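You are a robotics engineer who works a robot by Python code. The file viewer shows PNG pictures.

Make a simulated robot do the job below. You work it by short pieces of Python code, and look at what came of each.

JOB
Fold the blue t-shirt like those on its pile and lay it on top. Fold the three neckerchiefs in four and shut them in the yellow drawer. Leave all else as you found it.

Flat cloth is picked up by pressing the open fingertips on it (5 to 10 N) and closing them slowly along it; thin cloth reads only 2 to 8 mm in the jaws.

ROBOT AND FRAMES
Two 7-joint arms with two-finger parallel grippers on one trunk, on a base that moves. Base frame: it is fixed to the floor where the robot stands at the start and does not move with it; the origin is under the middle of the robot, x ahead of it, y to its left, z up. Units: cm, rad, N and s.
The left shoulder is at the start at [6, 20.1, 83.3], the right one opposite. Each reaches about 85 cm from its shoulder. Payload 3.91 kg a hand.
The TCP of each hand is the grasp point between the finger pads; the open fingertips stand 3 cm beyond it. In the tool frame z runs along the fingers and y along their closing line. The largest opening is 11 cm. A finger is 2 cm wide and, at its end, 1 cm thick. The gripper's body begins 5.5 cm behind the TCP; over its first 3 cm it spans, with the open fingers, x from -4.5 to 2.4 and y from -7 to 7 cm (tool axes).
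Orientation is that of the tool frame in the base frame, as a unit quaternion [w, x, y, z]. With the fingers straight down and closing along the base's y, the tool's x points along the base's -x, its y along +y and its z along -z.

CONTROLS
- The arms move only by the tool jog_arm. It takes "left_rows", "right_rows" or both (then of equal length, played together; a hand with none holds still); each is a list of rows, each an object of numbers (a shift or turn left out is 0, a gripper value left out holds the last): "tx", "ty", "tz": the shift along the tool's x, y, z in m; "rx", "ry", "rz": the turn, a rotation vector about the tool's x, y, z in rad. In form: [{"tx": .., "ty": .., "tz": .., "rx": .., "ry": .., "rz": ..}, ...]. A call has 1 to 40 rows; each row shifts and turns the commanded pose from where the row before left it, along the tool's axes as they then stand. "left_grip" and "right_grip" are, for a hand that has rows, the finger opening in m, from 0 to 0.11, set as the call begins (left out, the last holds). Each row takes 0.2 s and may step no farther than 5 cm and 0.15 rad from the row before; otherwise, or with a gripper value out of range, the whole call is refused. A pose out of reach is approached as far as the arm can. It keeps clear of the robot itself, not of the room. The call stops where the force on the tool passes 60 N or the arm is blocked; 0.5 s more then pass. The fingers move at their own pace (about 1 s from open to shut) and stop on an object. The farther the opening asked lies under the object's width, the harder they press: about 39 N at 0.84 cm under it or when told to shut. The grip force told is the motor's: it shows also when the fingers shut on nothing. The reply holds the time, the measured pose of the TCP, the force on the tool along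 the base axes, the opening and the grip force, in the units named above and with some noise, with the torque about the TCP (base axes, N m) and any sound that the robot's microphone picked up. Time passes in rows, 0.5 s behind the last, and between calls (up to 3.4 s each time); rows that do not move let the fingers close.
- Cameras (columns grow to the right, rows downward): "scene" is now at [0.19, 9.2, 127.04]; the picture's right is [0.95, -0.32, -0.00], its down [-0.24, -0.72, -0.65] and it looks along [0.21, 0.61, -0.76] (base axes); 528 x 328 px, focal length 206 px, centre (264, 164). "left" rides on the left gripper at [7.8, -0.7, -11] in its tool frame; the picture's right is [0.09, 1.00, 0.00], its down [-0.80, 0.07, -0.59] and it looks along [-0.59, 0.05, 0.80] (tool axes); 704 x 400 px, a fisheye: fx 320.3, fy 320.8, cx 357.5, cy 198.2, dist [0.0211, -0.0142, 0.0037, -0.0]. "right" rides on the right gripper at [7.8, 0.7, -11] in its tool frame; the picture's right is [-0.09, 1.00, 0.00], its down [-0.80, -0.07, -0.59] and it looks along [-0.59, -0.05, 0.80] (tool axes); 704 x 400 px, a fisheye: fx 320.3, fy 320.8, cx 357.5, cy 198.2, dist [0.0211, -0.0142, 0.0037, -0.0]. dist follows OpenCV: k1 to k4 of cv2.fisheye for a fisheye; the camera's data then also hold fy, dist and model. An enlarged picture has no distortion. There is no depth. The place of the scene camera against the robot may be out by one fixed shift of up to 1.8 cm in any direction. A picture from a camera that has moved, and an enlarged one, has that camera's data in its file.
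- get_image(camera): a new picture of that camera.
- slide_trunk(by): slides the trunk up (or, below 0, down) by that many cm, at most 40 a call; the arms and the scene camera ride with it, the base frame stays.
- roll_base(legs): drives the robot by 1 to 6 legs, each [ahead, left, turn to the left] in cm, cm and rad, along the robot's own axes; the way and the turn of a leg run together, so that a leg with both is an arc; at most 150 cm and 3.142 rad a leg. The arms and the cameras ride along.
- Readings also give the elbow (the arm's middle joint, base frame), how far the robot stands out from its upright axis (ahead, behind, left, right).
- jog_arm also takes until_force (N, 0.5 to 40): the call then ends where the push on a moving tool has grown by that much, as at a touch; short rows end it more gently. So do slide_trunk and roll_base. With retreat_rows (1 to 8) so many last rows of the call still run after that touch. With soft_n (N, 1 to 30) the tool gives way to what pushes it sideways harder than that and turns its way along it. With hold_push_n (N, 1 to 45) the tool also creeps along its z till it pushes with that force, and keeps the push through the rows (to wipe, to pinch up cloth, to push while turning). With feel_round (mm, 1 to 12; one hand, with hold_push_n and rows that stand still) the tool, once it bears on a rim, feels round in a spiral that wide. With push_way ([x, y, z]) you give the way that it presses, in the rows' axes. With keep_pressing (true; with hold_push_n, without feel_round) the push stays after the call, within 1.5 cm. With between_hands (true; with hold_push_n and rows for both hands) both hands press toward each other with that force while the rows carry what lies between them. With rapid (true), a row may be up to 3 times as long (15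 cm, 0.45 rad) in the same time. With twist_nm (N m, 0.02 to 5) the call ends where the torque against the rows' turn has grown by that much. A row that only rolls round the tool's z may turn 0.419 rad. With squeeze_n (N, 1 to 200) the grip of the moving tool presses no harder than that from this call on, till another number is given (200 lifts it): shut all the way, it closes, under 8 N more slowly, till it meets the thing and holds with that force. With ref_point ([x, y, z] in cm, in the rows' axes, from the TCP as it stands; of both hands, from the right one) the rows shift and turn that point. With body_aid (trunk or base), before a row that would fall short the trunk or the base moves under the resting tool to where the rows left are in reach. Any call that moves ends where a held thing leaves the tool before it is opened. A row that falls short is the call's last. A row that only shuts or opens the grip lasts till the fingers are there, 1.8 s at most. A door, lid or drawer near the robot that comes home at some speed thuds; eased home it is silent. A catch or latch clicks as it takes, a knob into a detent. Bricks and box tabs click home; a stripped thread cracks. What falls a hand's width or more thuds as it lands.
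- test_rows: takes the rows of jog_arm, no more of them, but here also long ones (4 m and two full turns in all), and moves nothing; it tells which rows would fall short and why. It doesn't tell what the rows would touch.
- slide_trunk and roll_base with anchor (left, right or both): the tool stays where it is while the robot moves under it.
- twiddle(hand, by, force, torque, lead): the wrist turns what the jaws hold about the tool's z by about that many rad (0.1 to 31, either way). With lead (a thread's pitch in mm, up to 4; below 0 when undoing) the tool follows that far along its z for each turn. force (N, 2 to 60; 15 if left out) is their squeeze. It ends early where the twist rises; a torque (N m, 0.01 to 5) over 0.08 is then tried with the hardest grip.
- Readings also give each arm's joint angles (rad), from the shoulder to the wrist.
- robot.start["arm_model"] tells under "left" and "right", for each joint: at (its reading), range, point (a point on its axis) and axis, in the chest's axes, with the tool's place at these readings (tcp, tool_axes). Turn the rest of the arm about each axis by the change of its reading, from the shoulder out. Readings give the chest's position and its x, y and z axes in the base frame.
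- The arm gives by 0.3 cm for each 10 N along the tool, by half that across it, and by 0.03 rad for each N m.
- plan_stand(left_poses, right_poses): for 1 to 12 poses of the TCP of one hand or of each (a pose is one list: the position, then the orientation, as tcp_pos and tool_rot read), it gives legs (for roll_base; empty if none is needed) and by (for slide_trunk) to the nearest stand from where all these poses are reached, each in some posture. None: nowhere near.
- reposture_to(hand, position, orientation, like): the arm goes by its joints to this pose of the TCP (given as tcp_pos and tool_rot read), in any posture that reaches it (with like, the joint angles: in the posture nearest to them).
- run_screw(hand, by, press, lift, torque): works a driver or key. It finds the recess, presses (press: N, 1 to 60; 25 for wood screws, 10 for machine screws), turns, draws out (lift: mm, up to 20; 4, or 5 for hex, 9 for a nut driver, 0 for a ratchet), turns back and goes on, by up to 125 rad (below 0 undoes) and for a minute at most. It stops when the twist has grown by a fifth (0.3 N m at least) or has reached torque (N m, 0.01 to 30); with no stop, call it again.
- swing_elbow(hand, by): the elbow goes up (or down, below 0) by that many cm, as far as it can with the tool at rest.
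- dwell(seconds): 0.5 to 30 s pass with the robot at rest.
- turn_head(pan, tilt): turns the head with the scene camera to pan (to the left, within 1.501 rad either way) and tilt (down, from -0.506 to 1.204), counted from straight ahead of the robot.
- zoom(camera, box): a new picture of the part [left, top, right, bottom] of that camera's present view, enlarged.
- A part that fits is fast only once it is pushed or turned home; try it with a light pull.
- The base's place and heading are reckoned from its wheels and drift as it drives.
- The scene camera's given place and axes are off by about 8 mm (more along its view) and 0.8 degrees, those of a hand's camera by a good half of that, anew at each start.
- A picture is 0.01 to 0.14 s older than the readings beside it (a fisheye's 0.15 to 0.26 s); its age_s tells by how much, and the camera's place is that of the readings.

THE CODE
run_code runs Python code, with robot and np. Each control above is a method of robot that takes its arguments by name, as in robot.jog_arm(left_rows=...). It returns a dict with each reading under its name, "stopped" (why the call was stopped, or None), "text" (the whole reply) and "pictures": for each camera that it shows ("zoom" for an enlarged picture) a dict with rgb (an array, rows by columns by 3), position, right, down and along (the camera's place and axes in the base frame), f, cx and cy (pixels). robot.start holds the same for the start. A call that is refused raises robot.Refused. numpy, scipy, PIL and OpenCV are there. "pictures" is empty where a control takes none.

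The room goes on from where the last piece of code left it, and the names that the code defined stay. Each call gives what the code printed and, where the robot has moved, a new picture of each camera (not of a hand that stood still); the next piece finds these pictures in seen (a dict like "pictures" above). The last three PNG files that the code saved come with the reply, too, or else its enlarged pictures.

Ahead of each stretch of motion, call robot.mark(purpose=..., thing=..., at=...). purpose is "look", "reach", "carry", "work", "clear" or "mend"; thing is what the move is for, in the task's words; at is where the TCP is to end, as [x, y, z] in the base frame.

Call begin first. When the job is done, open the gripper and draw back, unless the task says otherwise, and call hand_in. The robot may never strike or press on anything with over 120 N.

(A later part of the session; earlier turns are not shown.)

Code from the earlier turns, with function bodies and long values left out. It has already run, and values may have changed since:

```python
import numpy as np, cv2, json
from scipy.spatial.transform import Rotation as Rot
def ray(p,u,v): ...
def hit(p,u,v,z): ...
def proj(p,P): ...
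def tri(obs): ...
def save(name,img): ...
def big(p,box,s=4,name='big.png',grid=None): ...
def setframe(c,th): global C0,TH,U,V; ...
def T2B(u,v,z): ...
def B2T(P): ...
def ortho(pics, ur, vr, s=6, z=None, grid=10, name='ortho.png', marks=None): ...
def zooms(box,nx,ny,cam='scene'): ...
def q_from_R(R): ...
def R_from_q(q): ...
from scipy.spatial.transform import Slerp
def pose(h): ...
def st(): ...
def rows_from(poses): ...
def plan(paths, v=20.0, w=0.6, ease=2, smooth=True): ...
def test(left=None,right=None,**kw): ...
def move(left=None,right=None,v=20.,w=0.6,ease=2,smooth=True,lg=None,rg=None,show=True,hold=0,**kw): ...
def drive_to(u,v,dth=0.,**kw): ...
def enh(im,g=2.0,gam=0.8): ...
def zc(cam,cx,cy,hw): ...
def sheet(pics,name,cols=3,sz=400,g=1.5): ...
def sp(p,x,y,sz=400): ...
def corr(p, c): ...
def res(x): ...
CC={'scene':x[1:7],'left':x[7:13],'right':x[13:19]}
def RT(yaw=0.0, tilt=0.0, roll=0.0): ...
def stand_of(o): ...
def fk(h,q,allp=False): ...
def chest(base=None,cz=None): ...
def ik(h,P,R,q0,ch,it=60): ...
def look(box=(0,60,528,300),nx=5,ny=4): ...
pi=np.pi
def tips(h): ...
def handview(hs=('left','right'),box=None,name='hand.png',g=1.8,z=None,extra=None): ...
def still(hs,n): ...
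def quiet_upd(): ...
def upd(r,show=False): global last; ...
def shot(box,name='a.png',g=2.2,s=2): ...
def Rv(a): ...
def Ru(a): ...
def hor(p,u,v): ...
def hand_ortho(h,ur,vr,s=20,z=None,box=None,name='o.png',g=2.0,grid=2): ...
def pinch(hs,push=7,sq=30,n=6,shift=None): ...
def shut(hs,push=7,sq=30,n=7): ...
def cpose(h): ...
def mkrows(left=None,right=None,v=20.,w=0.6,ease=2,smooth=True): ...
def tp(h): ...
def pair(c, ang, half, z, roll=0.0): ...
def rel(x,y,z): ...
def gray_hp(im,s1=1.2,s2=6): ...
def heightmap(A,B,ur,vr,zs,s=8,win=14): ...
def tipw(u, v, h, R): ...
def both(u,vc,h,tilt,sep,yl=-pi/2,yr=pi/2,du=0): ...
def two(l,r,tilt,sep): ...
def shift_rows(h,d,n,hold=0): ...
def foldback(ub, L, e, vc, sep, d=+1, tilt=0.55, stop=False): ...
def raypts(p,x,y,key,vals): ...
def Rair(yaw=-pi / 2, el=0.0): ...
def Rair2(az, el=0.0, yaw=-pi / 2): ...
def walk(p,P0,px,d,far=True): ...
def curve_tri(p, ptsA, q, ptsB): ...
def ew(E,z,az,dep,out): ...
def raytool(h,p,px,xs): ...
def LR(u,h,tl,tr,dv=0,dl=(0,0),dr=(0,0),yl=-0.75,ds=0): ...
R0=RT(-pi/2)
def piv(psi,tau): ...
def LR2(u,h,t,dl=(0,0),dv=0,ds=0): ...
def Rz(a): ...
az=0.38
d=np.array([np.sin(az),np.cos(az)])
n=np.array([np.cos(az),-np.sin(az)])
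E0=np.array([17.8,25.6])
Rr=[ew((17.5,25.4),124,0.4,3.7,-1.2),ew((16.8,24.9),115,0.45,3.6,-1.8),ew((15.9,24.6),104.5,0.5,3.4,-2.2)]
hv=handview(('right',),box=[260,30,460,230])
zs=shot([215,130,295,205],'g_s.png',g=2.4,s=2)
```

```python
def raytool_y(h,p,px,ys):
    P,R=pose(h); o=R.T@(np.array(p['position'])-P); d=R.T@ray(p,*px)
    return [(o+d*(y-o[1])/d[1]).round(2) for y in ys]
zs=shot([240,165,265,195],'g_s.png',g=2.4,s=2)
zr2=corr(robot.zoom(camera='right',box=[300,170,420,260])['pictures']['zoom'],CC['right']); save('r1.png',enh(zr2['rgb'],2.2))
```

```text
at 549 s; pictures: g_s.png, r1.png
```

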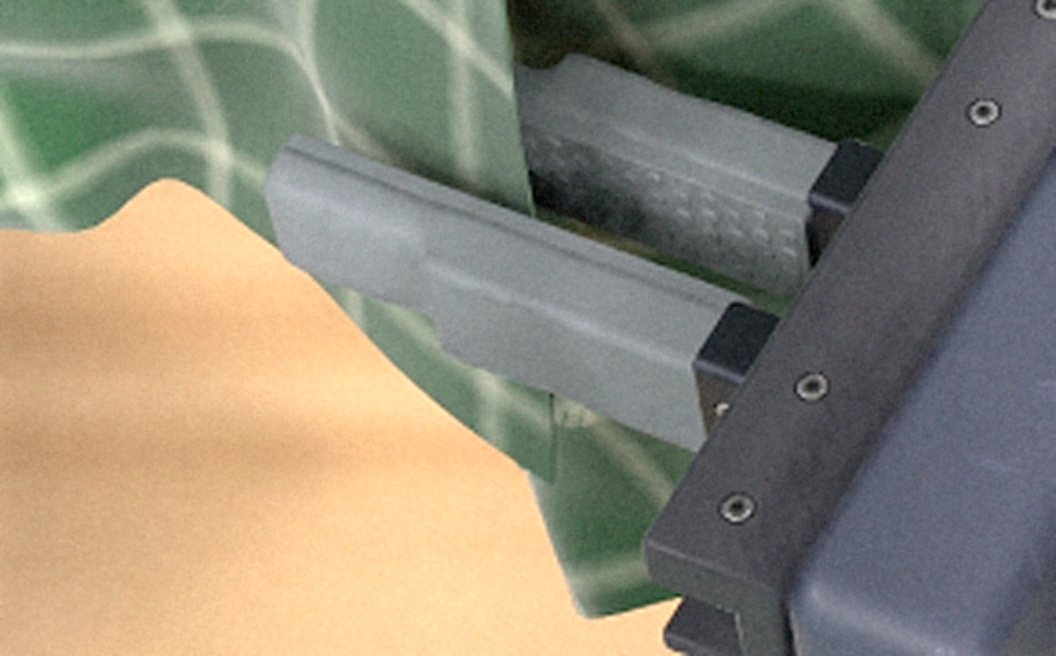

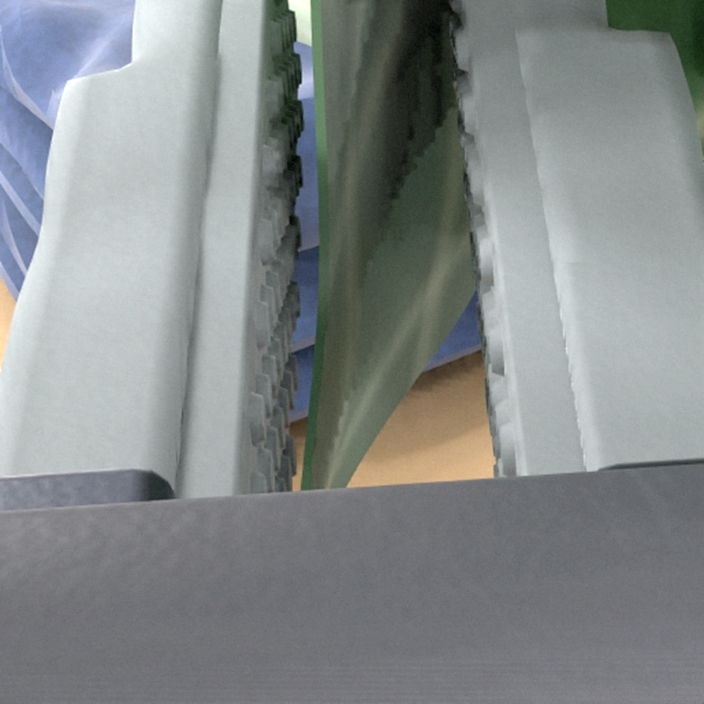

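```python
P,R=pose('right')
X,e=tri([(zs,556/2,483/2),(zr2,305,560)]); print(B2T(X).round(1),(R.T@(X-P)).round(2),e)
print(raytool_y('right',zs,(556/2,483/2),[-1.2,-0.8,-0.4]), raytool_y('right',zs,(533/2,212/2),[-0.6,-0.3]))
print('finger tip corner check',raytool_y('right',zs,(300/2,140/2),[-0.65]))
print(raytool('right',zr2,(305,560),[-3,-4,-5,-6]))
```

```text
[ 12.9  26.2 100. ] [-4.7  -1.2  -0.09] [np.float64(0.709915652085197), np.float64(0.7099156520851844)]
[array([-5.77, -1.2 , -0.25]), array([-6.51, -0.8 ,  0.08]), array([-7.24, -0.4 ,  0.41])] [array([ 0.17, -0.6 , -0.36]), array([-0.31, -0.3 , -0.12])]
finger tip corner check [array([-0.14, -0.65,  3.53])]
[array([-3.  , -0.7 , -0.88]), array([-4.  , -0.81,  0.08]), array([-5.  , -0.92,  1.05]), array([-6.  , -1.03,  2.01])]
at 549 s; pictures: none, as the robot has not moved
```

```python
move(None,[(P+R@np.array([-2.8,-0.6,-1.2]),R)],v=4,hold=2)
zs=shot([240,165,265,195],'g_s.png',g=2.4,s=2)
hv=handview(('right',),box=[280,80,440,240]); zr=hv['right']
```

```text
> stops so far: 1
t=550.3 base(u,v)=[-30.   24.5] head=-0.006 chest z=113.3
  left uvz [ 22.5  28.8 141. ] z-ax [ 0.16 -0.58 -0.8 ] y-ax [ 0.21 -0.77  0.6 ] w 0.2 gf 38.9 F [-0.5, -1.3, -0.9] q [-0.045, 0.674, 1.066, 0.642, -0.545, 1.721, -2.189]
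  right uvz [ 13.1  25.1 102. ] z-ax [ 0.48  0.87 -0.1 ] y-ax [ 0.88 -0.48  0.  ] w 1.3 gf 0.1 F [-0.1, -0.1, 0.0] q [0.241, 0.908, 0.257, 2.218, 2.059, 0.977, -0.251]
at 550 s; pictures: scene, right, g_s.png, hand.png
```

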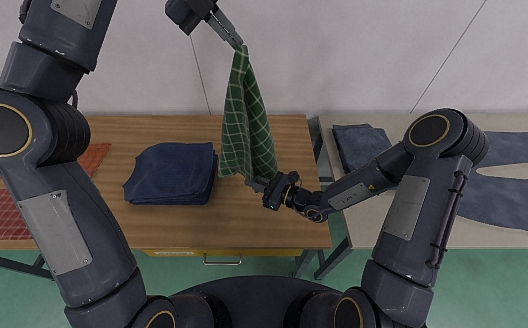

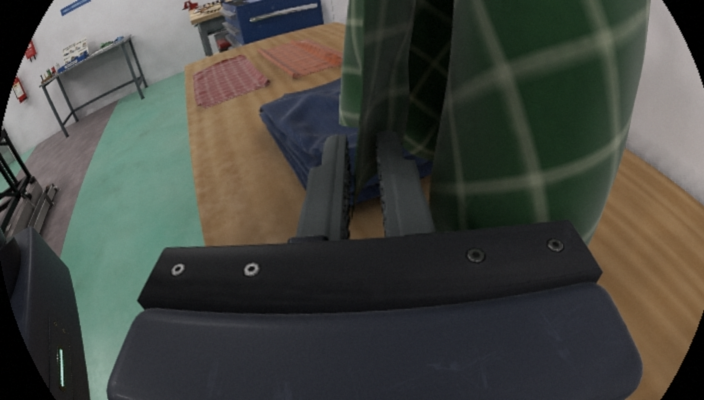

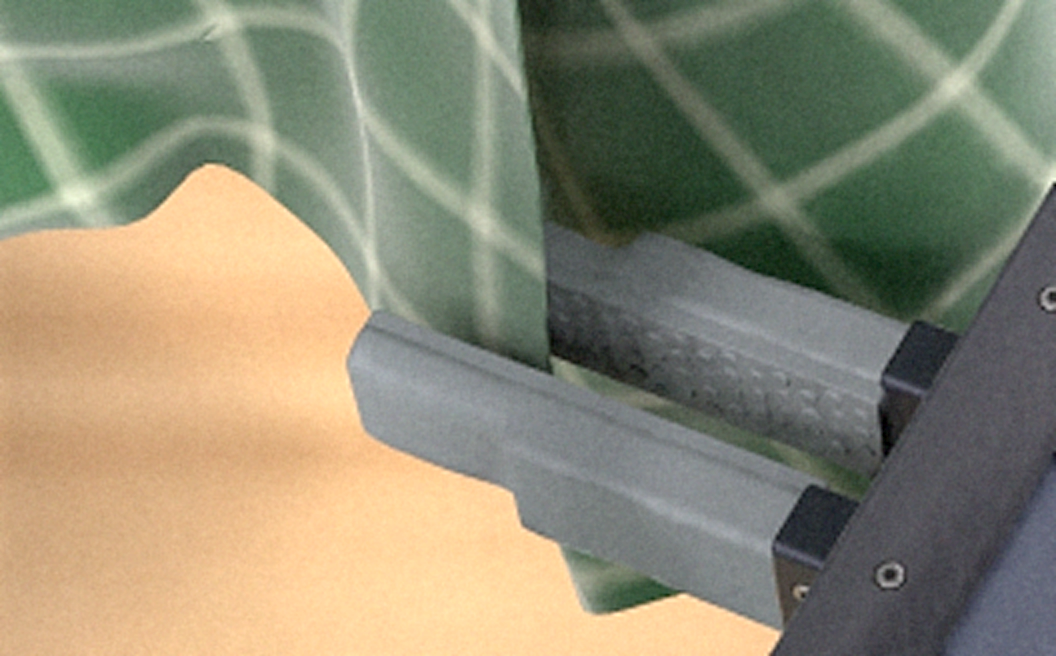

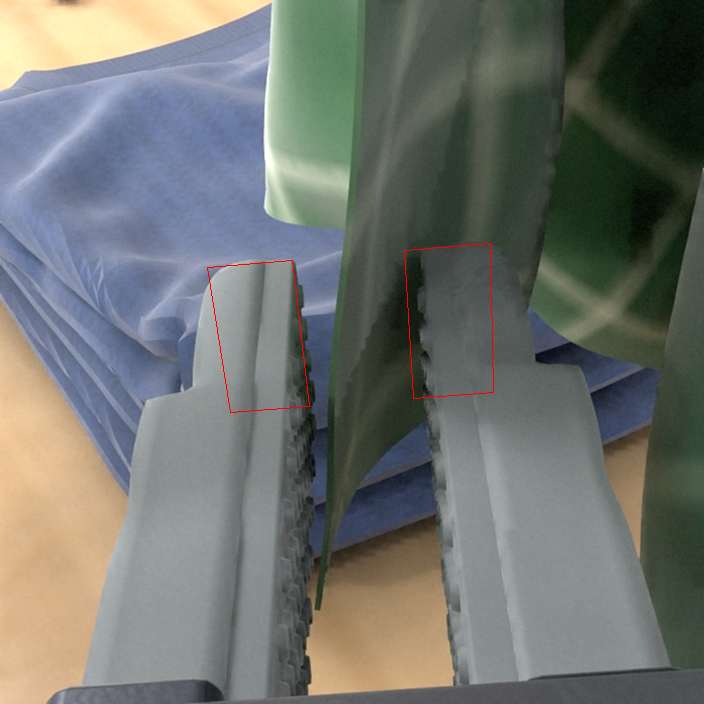

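```python
rr=raytool('right',zr,(318,610),[-1,-1.5,-2,-2.5,-3]); print(rr)
P,R=pose('right')
xc=np.interp(0.6,[r[2] for r in rr],[r[0] for r in rr]); print(xc)
dx=min(0,xc+1.3)
if dx<-0.3: move(None,[(P+R@np.array([dx,0,0]),R)],v=4,show=False)
upd(robot.jog_arm(**still(['right'],4),right_grip=0.0,squeeze_n=30),show=True)
hv=handview(('right',),box=[280,80,440,240])
for h in('left','right'):
    P,R=pose(h); print(h,B2T(P+3*R[:,2]).round(1))
```

```text
[array([-1.  , -0.5 , -0.96]), array([-1.5 , -0.55, -0.37]), array([-2.  , -0.61,  0.22]), array([-2.5 , -0.66,  0.82]), array([-3.  , -0.72,  1.41])]
-2.316666666666667
  > stops so far: 1
  > stops so far: 1
t=552.8 base(u,v)=[-30.   24.5] head=-0.006 chest z=113.3
  left uvz [ 22.5  28.8 141. ] z-ax [ 0.16 -0.58 -0.8 ] y-ax [ 0.21 -0.77  0.6 ] w 0.2 gf 39.1 F [-0.4, -1.4, -0.8] q [-0.045, 0.674, 1.066, 0.642, -0.545, 1.721, -2.189]
  right uvz [ 12.9  24.9 101. ] z-ax [ 0.48  0.87 -0.1 ] y-ax [ 0.88 -0.48 -0.  ] w 0.17 gf 39.3 F [-0.5, -0.2, 0.5] q [0.248, 0.939, 0.244, 2.21, 2.049, 0.99, -0.269]
left [ 23.   27.1 138.6]
right [ 14.4  27.6 100.7]
at 554 s; pictures: scene, right, hand.png
```

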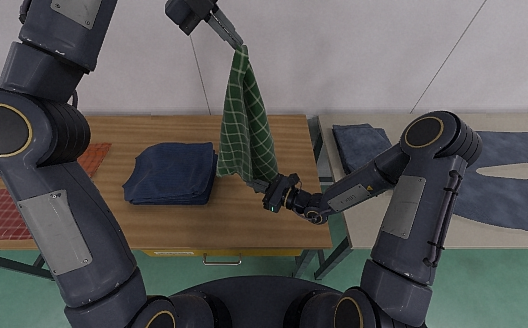

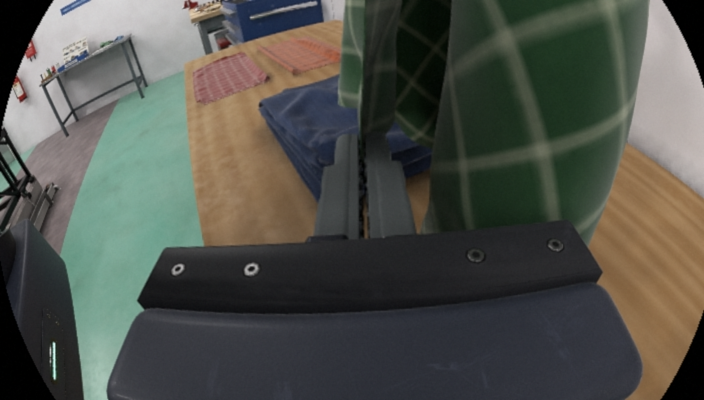

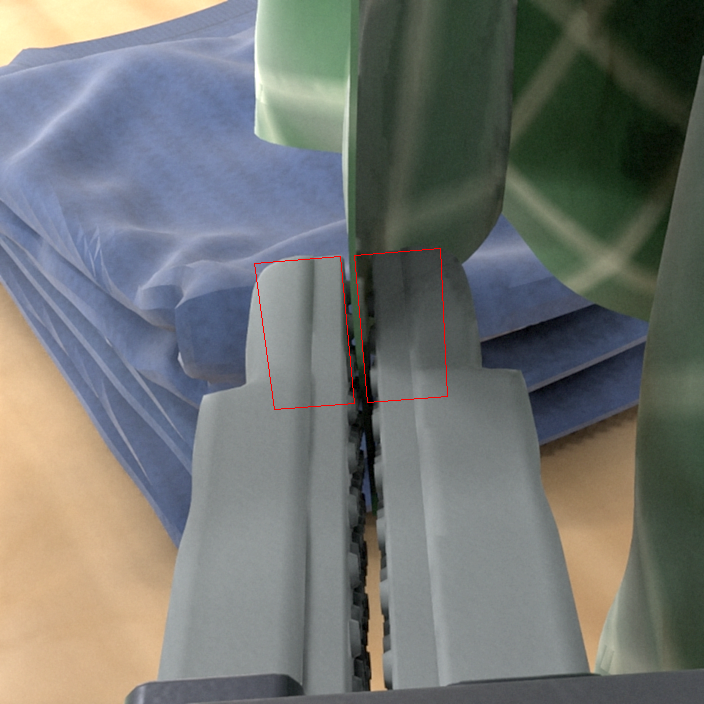

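```python
Rf=Rv(0.5)@RT(-pi/2); sr=Slerp([0,1],Rot.from_matrix([pose('right')[1],Rf])); sL=Slerp([0,1],Rot.from_matrix([pose('left')[1],Rf]))
L=[];Rr=[]
for f,ph,Ap,du in [(0.28,28,(21.5,31,138.6),-6),(0.6,58,(18.5,36,137),-2.5),(1,90,(13,40.3,126),0)]:
    ph=np.radians(ph); r=np.sqrt(38.0**2-du**2)
    L.append(tipw(Ap[0],Ap[1],Ap[2]-80.1,sL(f).as_matrix())); Rr.append(tipw(Ap[0]+du,Ap[1]-r*np.sin(ph),Ap[2]-80.1-r*np.cos(ph),sr(f).as_matrix()))
robot.mark(purpose='work',thing='green neckerchief',at=Rr[-1][0].tolist())
o=test(L,Rr)
if 'every row' in o['text']:
    move(L,Rr,v=14,w=0.5,hold=4)
    zs=shot([150,50,400,250],'g_s.png',g=2.4,s=2)
```

```text
TEST(13 rows): every row is in reach
  > stops so far: 1
t=558.7 base(u,v)=[-30.   24.5] head=-0.006 chest z=113.3
  left uvz [ 11.6  40.3 128.6] z-ax [ 0.48  0.   -0.88] y-ax [0.88 0.   0.48] w 0.2 gf 38.8 F [-0.8, -0.7, -0.4] q [0.356, -0.051, 0.855, 1.724, -0.527, 1.185, -1.012]
  right uvz [ 11.6   2.4 128.8] z-ax [ 0.48 -0.01 -0.87] y-ax [0.87 0.   0.48] w 0.17 gf 39.4 F [-0.3, 0.3, -0.1] q [-0.054, -0.103, 0.284, 1.724, -0.476, 1.155, 1.927]
at 560 s; pictures: scene, right, left, g_s.png
```

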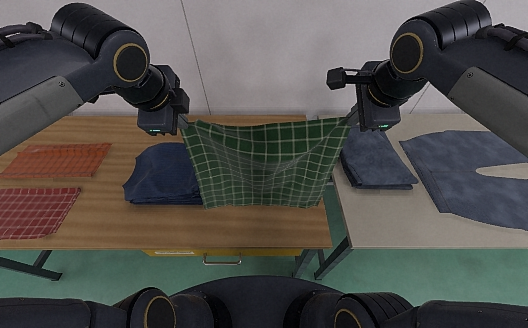

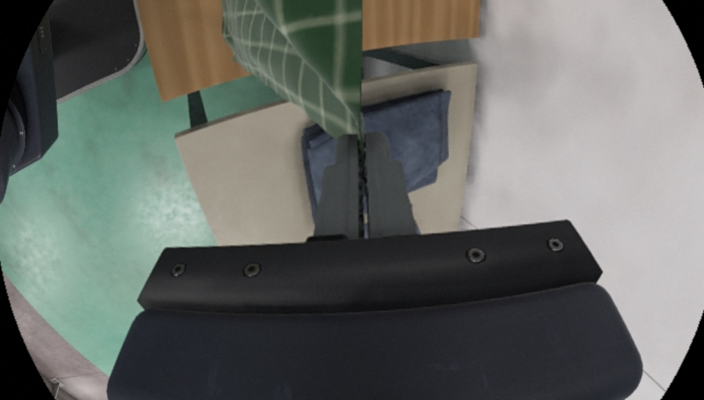

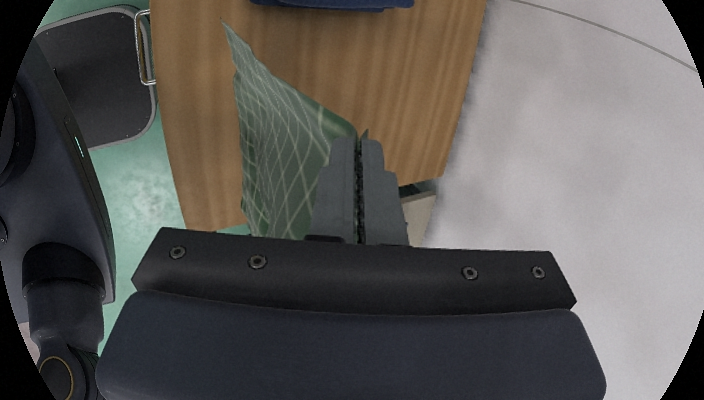

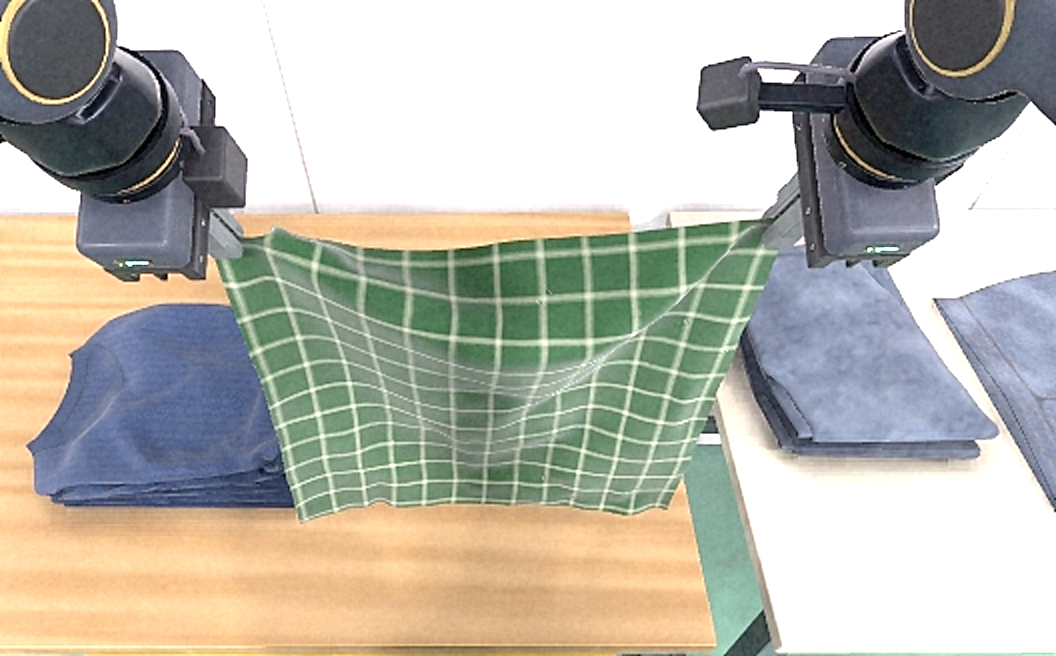

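```python
print(raypts(zs,520/2,505/2,'u',[12,13,14]),raypts(zs,299/2,522/2,'u',[12,13]),raypts(zs,668/2,510/2,'u',[13,14]))
move([tipw(8,40.9,43,Rv(0.4)@R0)],[tipw(8,1.6,43,Rv(0.4)@R0)],v=6,hold=3)
zs=shot([150,50,400,280],'g_s.png',g=2.4,s=2)
```

```text
[array([12. , 19.5, 88.4]), array([13. , 19.4, 86.5]), array([14. , 19.3, 84.6])] [array([12. , 44.7, 85.3]), array([13. , 45.3, 83.3])] [array([13. ,  2.1, 84.6]), array([14. ,  1.5, 82.6])]
  > stops so far: 1
t=563.2 base(u,v)=[-30.   24.5] head=-0.006 chest z=113.2
  left uvz [  6.9  40.8 125.7] z-ax [ 0.39  0.   -0.92] y-ax [ 0.92 -0.    0.39] w 0.2 gf 39.6 F [-0.3, -0.1, -0.2] q [0.403, -0.183, 0.822, 1.857, -0.367, 1.183, -1.108]
  right uvz [  6.8   1.6 125.9] z-ax [ 0.39  0.   -0.92] y-ax [0.92 0.   0.39] w 0.17 gf 39.0 F [-0.2, 0.2, 0.1] q [-0.044, -0.197, 0.253, 1.848, -0.405, 1.204, 1.88]
at 564 s; pictures: scene, right, left, g_s.png
```

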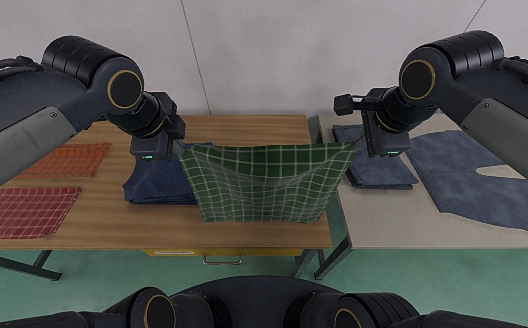

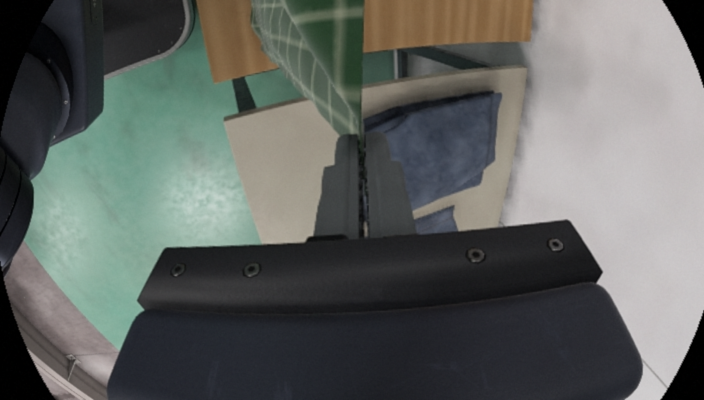

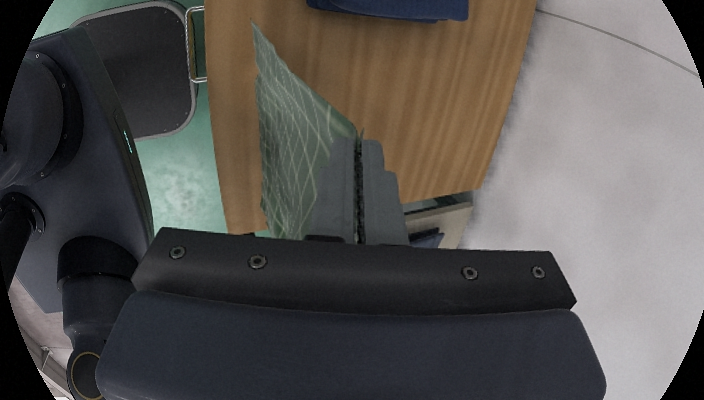

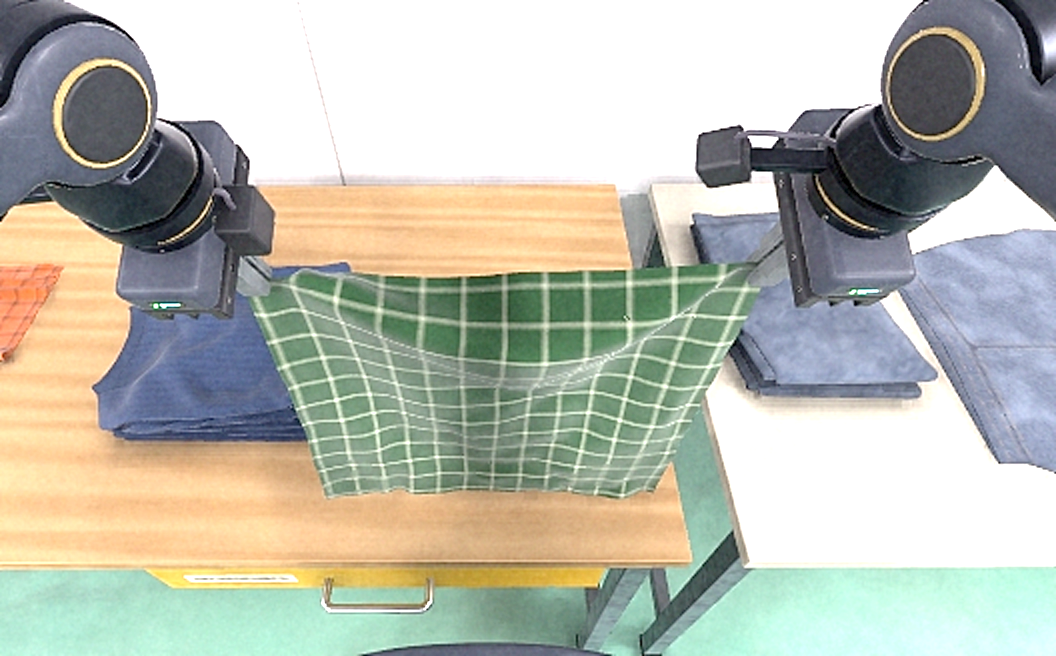

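```python
pl=corr(robot.get_image(camera='left')['pictures']['left'],CC['left']); pr=corr(robot.get_image(camera='right')['pictures']['right'],CC['right'])
zl=corr(robot.zoom(camera='left',box=[220,0,320,100])['pictures']['zoom'],CC['left']); zr=corr(robot.zoom(camera='right',box=[230,0,330,100])['pictures']['zoom'],CC['right'])
save('lr.png',np.hstack([enh(zl['rgb'],1.8),enh(zr['rgb'],1.8)]))
X,e=tri([(pl,252,21),(zs,325/2,500/2)]); print('left corner',B2T(X).round(1),np.round(e,2))
print(raypts(zs,655/2,490/2,'u',[7,8,9]),raypts(zs,520/2,490/2,'u',[7,8,9]))
```

```text
left corner [ 7.  44.4 83.4] [0.63 0.63]
[array([ 7. ,  2.2, 83.2]), array([ 8. ,  1.5, 80.8]), array([ 9. ,  0.8, 78.4])] [array([ 7. , 19.7, 84.1]), array([ 8. , 19.6, 81.7]), array([ 9. , 19.5, 79.3])]
at 564 s; pictures: lr.png
```

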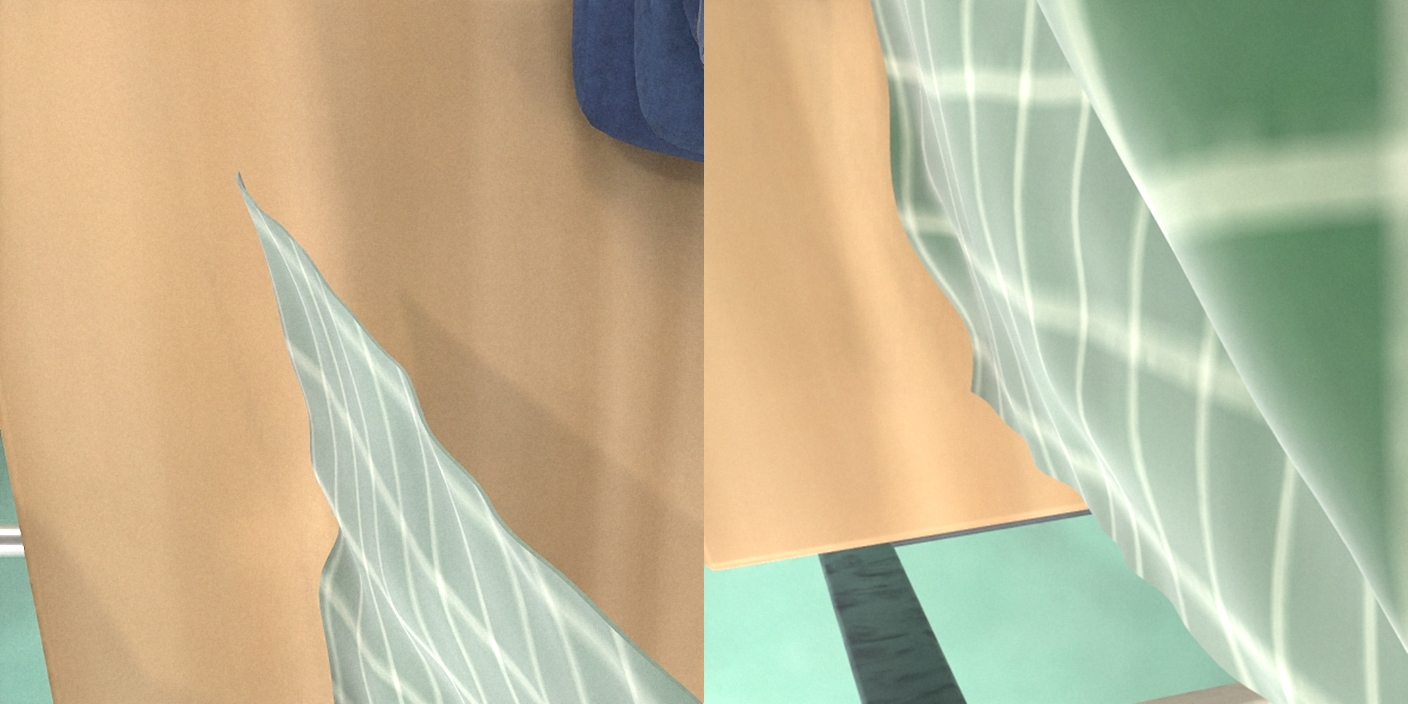

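```python
vL,vR=40.6,0.6
def LR2(u,h,t,dl=(0,0),dv=0,ds=0): return tipw(u+dl[0],vL+dv+ds,h+dl[1],Rv(t)@R0),tipw(u,vR+dv,h,Rv(t)@R0)
W=[LR2(1.5,43.3,0.3,(0,-1.5)),LR2(-2,41,0.25,(0,-2)),LR2(-1,37,0.2,(0,-2)),LR2(8,33.5,0.15,(-0.5,-1.9)),LR2(19,27,0.1,(-0.9,-1.7)),LR2(30,19,0.1,(-1.3,-1.4)),LR2(39,11.5,0.15,(-1.7,-0.9))]
robot.mark(purpose='work',thing='green neckerchief',at=W[-1][1][0].tolist())
o=test([w[0] for w in W],[w[1] for w in W])
if 'every row' in o['text']:
    move([w[0] for w in W],[w[1] for w in W],v=14,hold=1)
    pics=look(box=(160,110,380,280),nx=3,ny=3)
    ortho(pics,(-6,46),(-10,54),s=14,name='all.png',grid=5)
```

```text
TEST(16 rows): every row is in reach
  > stops so far: 1
t=569.9 base(u,v)=[-30.   24.5] head=-0.006 chest z=113.3
  left uvz [36.8 40.6 93.6] z-ax [ 0.14 -0.   -0.99] y-ax [ 0.99 -0.    0.14] w 0.2 gf 38.5 F [-0.2, -0.5, -0.1] q [0.164, 1.176, 0.527, 0.956, -0.958, 1.122, -1.098]
  right uvz [38.6  0.6 94.5] z-ax [ 0.15  0.   -0.99] y-ax [0.99 0.   0.15] w 0.17 gf 39.0 F [0.1, 0.4, 0.4] q [0.082, 1.141, 0.112, 0.808, -0.503, 1.073, 1.705]
at 570 s; pictures: scene, right, left, all.png
```

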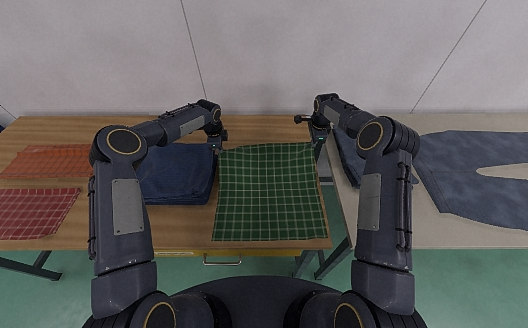

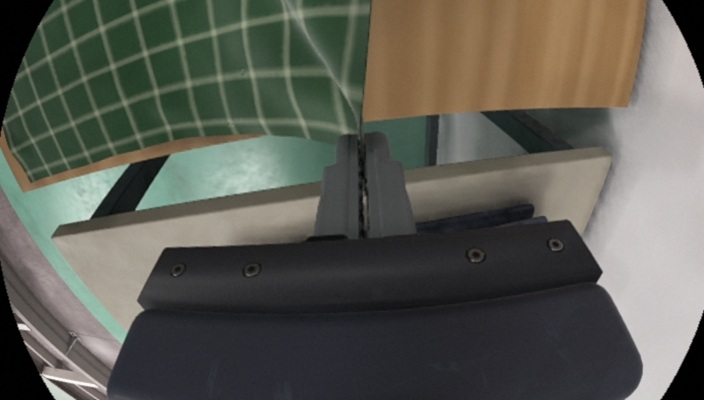

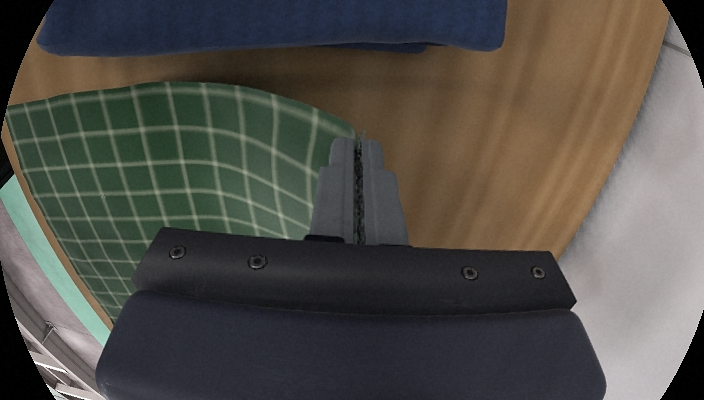

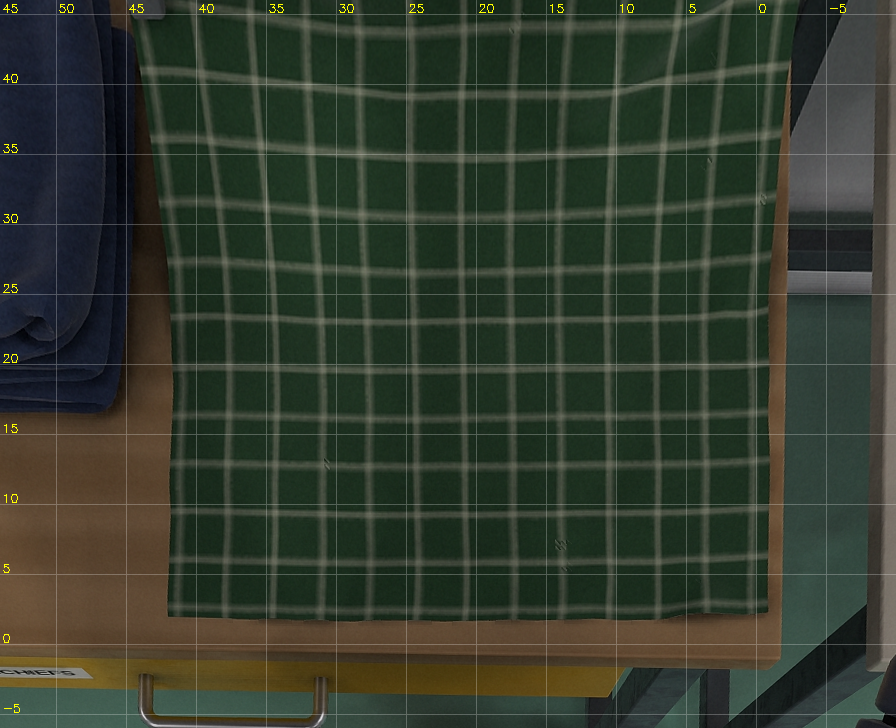

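```python
vL,vR=40.7,0.55
W=[LR2(34,12.3,0.15,(-0.9,-1.3)),LR2(28,14,0.15,(0,-1.6)),LR2(22.5,14.1,0.18,(0.6,-1.5)),LR2(16.5,11.8,0.2,(1.2,-1.2)),LR2(11,7.6,0.22,(1.6,-0.8)),LR2(7,3.2,0.22,(1.7,-0.3)),LR2(5.0,0.8,0.2,(1.7,0))]
robot.mark(purpose='work',thing='green neckerchief',at=W[-1][1][0].tolist())
o=test([w[0] for w in W],[w[1] for w in W])
if 'every row' in o['text']:
    move([w[0] for w in W],[w[1] for w in W],v=12,hold=1)
    pics=look(box=(160,130,380,280),nx=3,ny=3)
    ortho(pics,(-6,32),(-10,54),s=14,name='all.png',grid=5)
    hv=handview(('left','right'),box=[200,0,520,260])
```

```text
TEST(10 rows): every row is in reach
  > stops so far: 1
t=574.2 base(u,v)=[-30.   24.5] head=-0.006 chest z=113.2
  left uvz [ 6.1 40.7 83.8] z-ax [ 0.2  -0.   -0.98] y-ax [0.98 0.   0.2 ] w 0.2 gf 39.0 F [-0.2, -0.6, 1.1] q [0.251, 0.92, 0.281, 2.264, -2.018, 0.607, 0.321]
  right uvz [ 4.4  0.7 83.8] z-ax [ 0.2  -0.   -0.98] y-ax [ 0.98 -0.    0.2 ] w 0.17 gf 38.9 F [0.2, 0.5, 0.8] q [-0.403, 1.002, -0.735, 2.309, -0.796, -0.36, 2.342]
at 574 s; pictures: scene, right, left, all.png, hand.png
```

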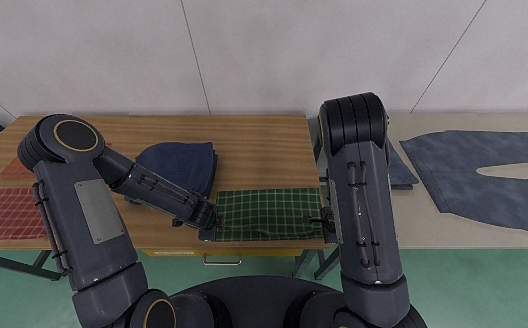

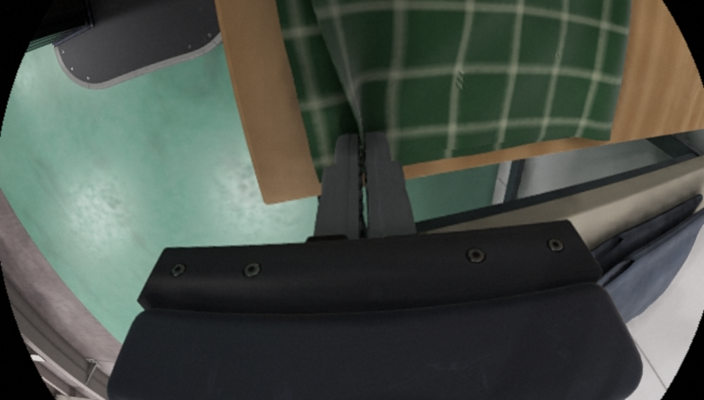

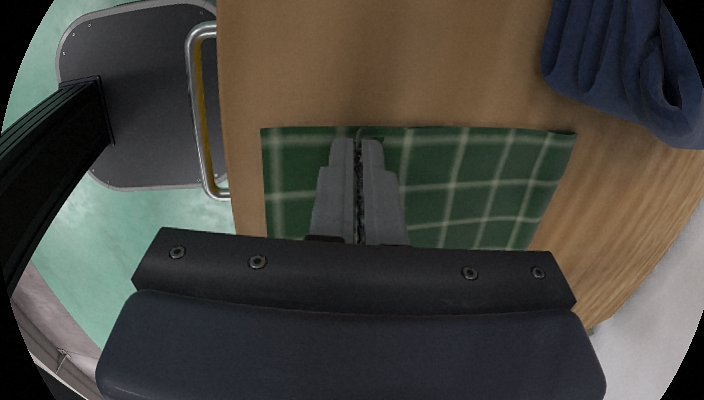

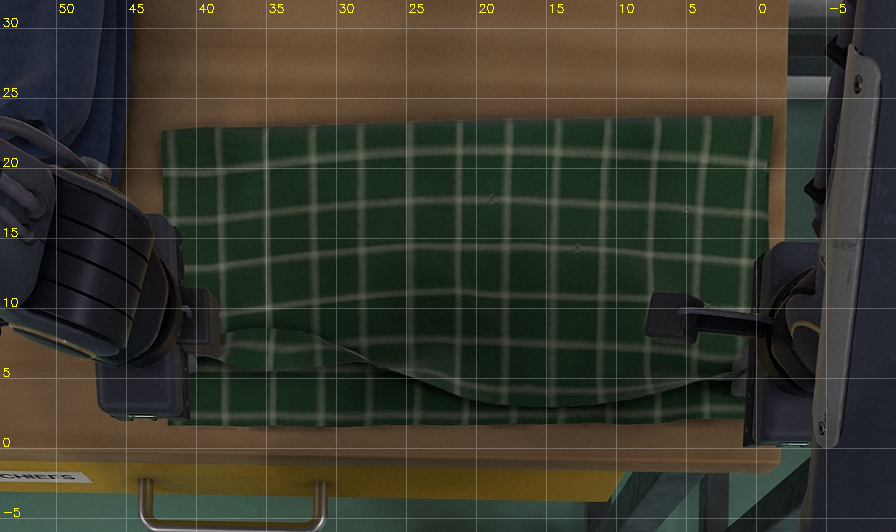

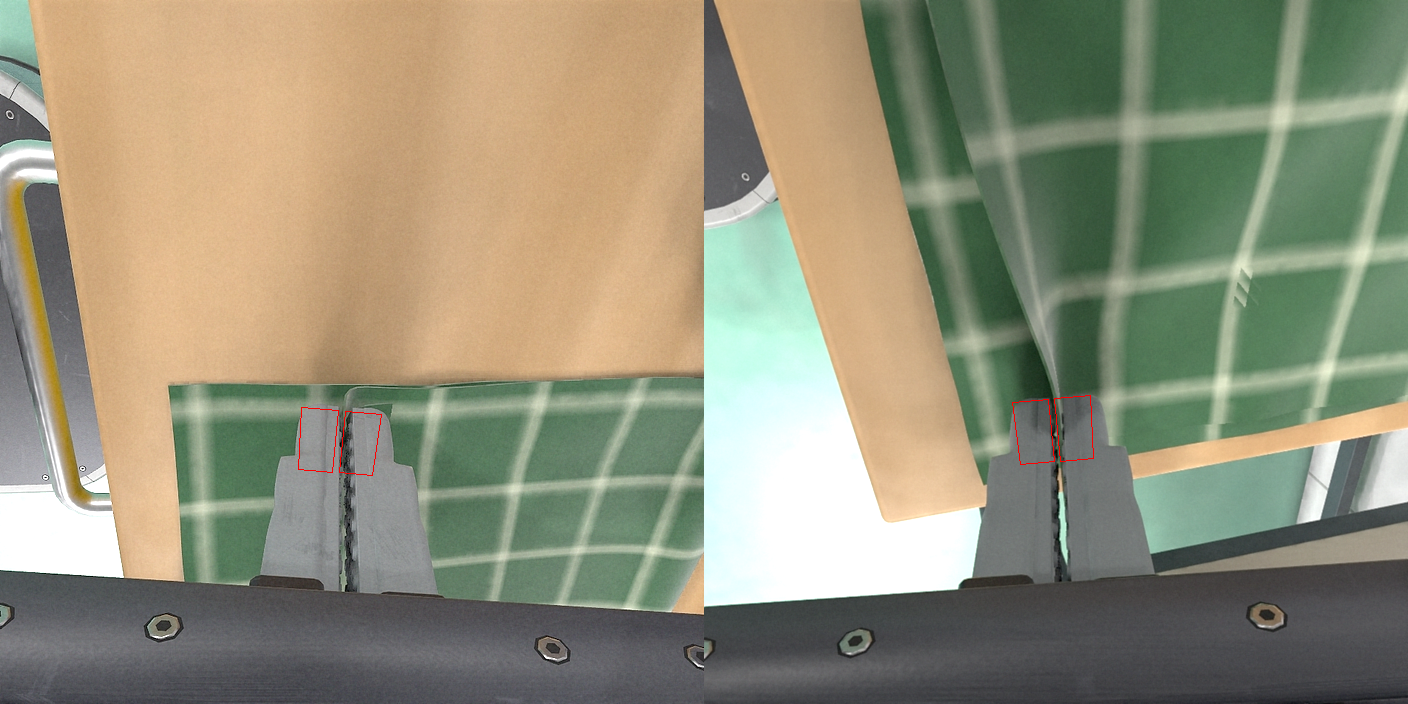

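```python
robot.mark(purpose='clear',thing='green neckerchief',at=T2B(5,0.6,90).tolist())
L=[tipw(6.6,40.7,1.0,Rv(0.0)@R0)]; Rr=[tipw(4.3,0.6,1.3,Rv(0.05)@R0)]
move(L,Rr,v=3,w=0.5,lg=5.5,rg=6,hold=2)
hv=handview(('left','right'),box=[200,0,520,260])
zs=shot([195,180,345,255],'g_s.png',g=2.4,s=2)
```

```text
> stops so far: 1
t=575.8 base(u,v)=[-30.   24.5] head=-0.006 chest z=113.2
  left uvz [ 6.6 40.6 84.1] z-ax [ 0.  0. -1.] y-ax [ 1. -0.  0.] w 5.5 gf 0.1 F [-0.2, 0.2, 0.3] q [0.218, 0.904, 0.272, 2.117, -1.389, 0.578, -0.262]
  right uvz [ 4.1  0.6 84.4] z-ax [ 0.05  0.   -1.  ] y-ax [1.   0.   0.05] w 6.0 gf 0.1 F [0.5, 0.5, 0.3] q [-0.129, 0.819, -0.396, 2.227, -0.993, 0.063, 2.403]
at 576 s; pictures: scene, right, left, hand.png, g_s.png
```

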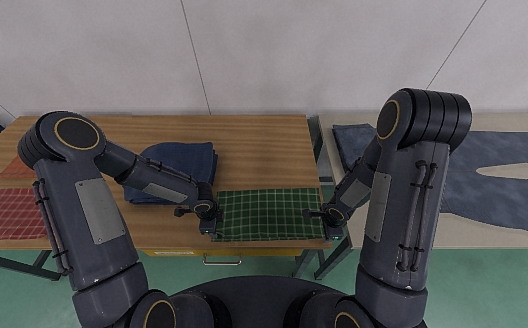

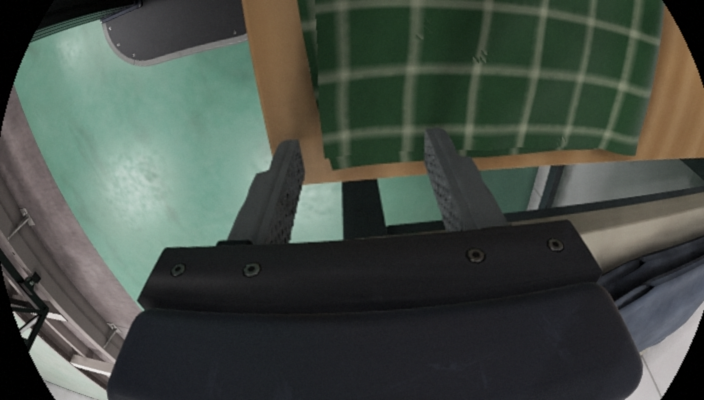

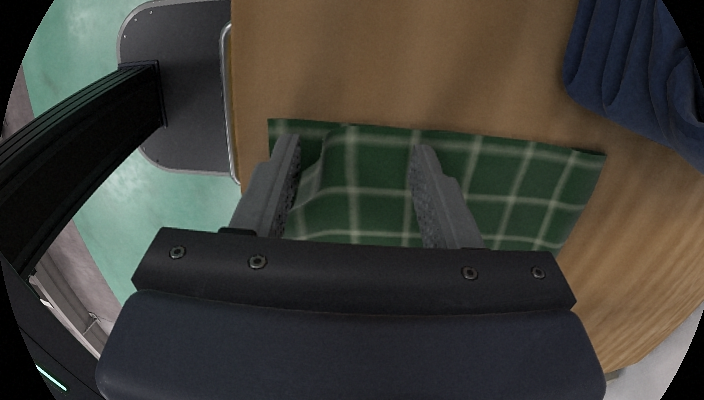

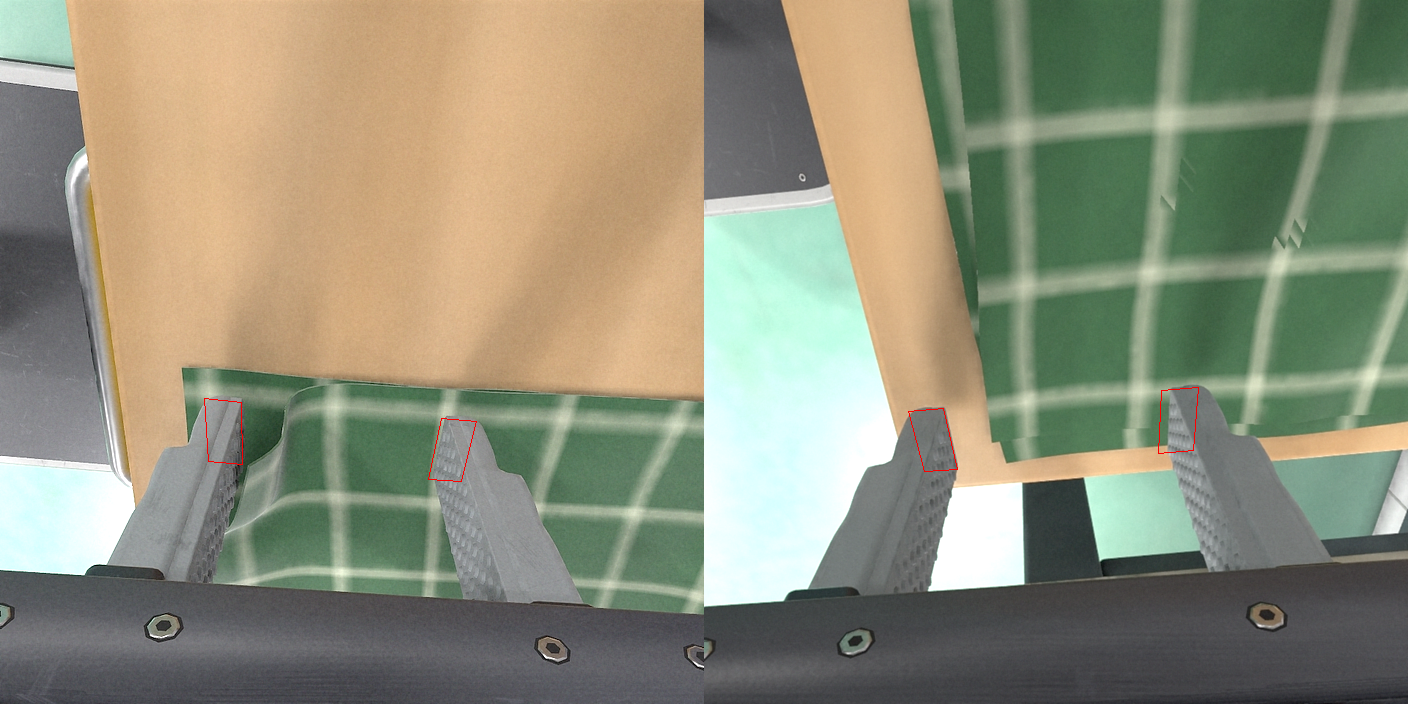

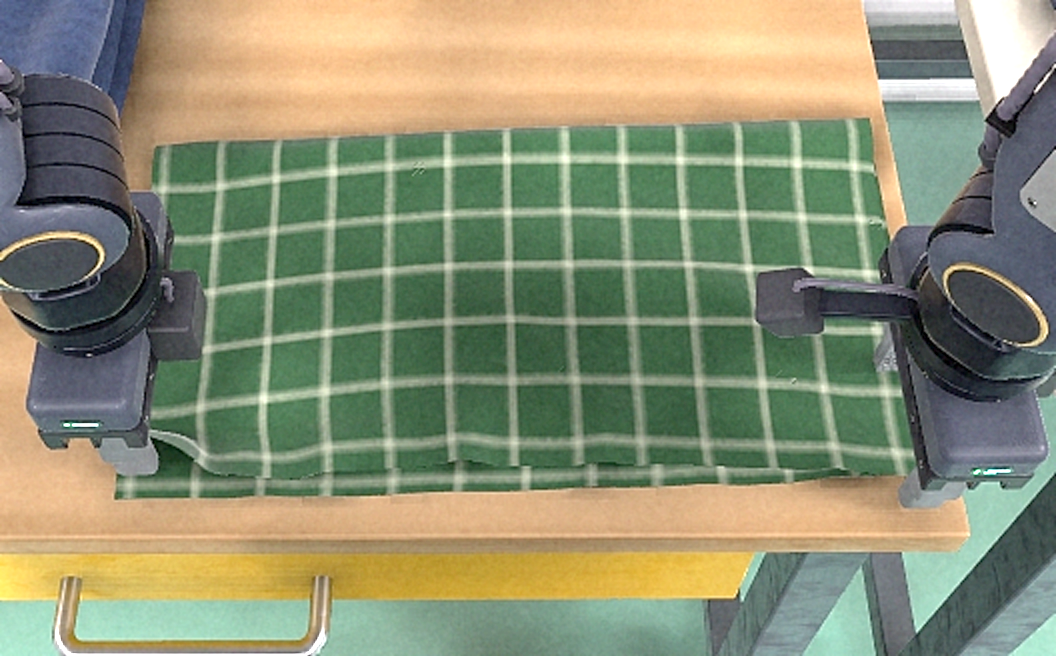

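```python
robot.mark(purpose='work',thing='green neckerchief',at=tipw(-0.5,40.5,0.5,R0)[0].tolist())
L=[tipw(5.5,40.6,0.55,R0),tipw(-0.6,40.9,0.45,R0),tipw(-1.2,41,3,R0),tipw(0,41,12,R0)]
Rr=[tipw(4.3,0.6,2.5,R0),tipw(4.3,0.8,6,R0),tipw(4.3,1,9,R0),tipw(4.3,2,14,R0)]
o=test(L,Rr)
move(L,Rr,v=9)
pics=look(box=(160,130,380,280),nx=3,ny=3)
ortho(pics,(-8,32),(-10,54),s=14,name='all.png',grid=5)
zs=shot([135,240,310,275],'d_s.png',g=2.0,s=2)
zl=corr(robot.zoom(camera='left',box=[200,0,460,260])['pictures']['zoom'],CC['left']); save('l1.png',enh(zl['rgb'],1.6))
```

```text
TEST(5 rows): every row is in reach
  > stops so far: 1
t=578.9 base(u,v)=[-30.   24.5] head=-0.006 chest z=113.2
  left uvz [-0.1 41.  95.1] z-ax [ 0.  0. -1.] y-ax [ 1. -0.  0.] w 5.5 gf 0.1 F [-0.3, -0.1, 0.0] q [0.22, 0.475, 0.44, 2.382, -1.004, 0.66, -0.466]
  right uvz [ 4.3  2.  97.1] z-ax [-0.  0. -1.] y-ax [ 1.  0. -0.] w 6.0 gf 0.1 F [0.1, -0.1, 0.4] q [0.073, 0.377, 0.068, 2.218, -0.653, 0.649, 2.094]
at 579 s; pictures: scene, right, left, all.png, d_s.png, l1.png
```

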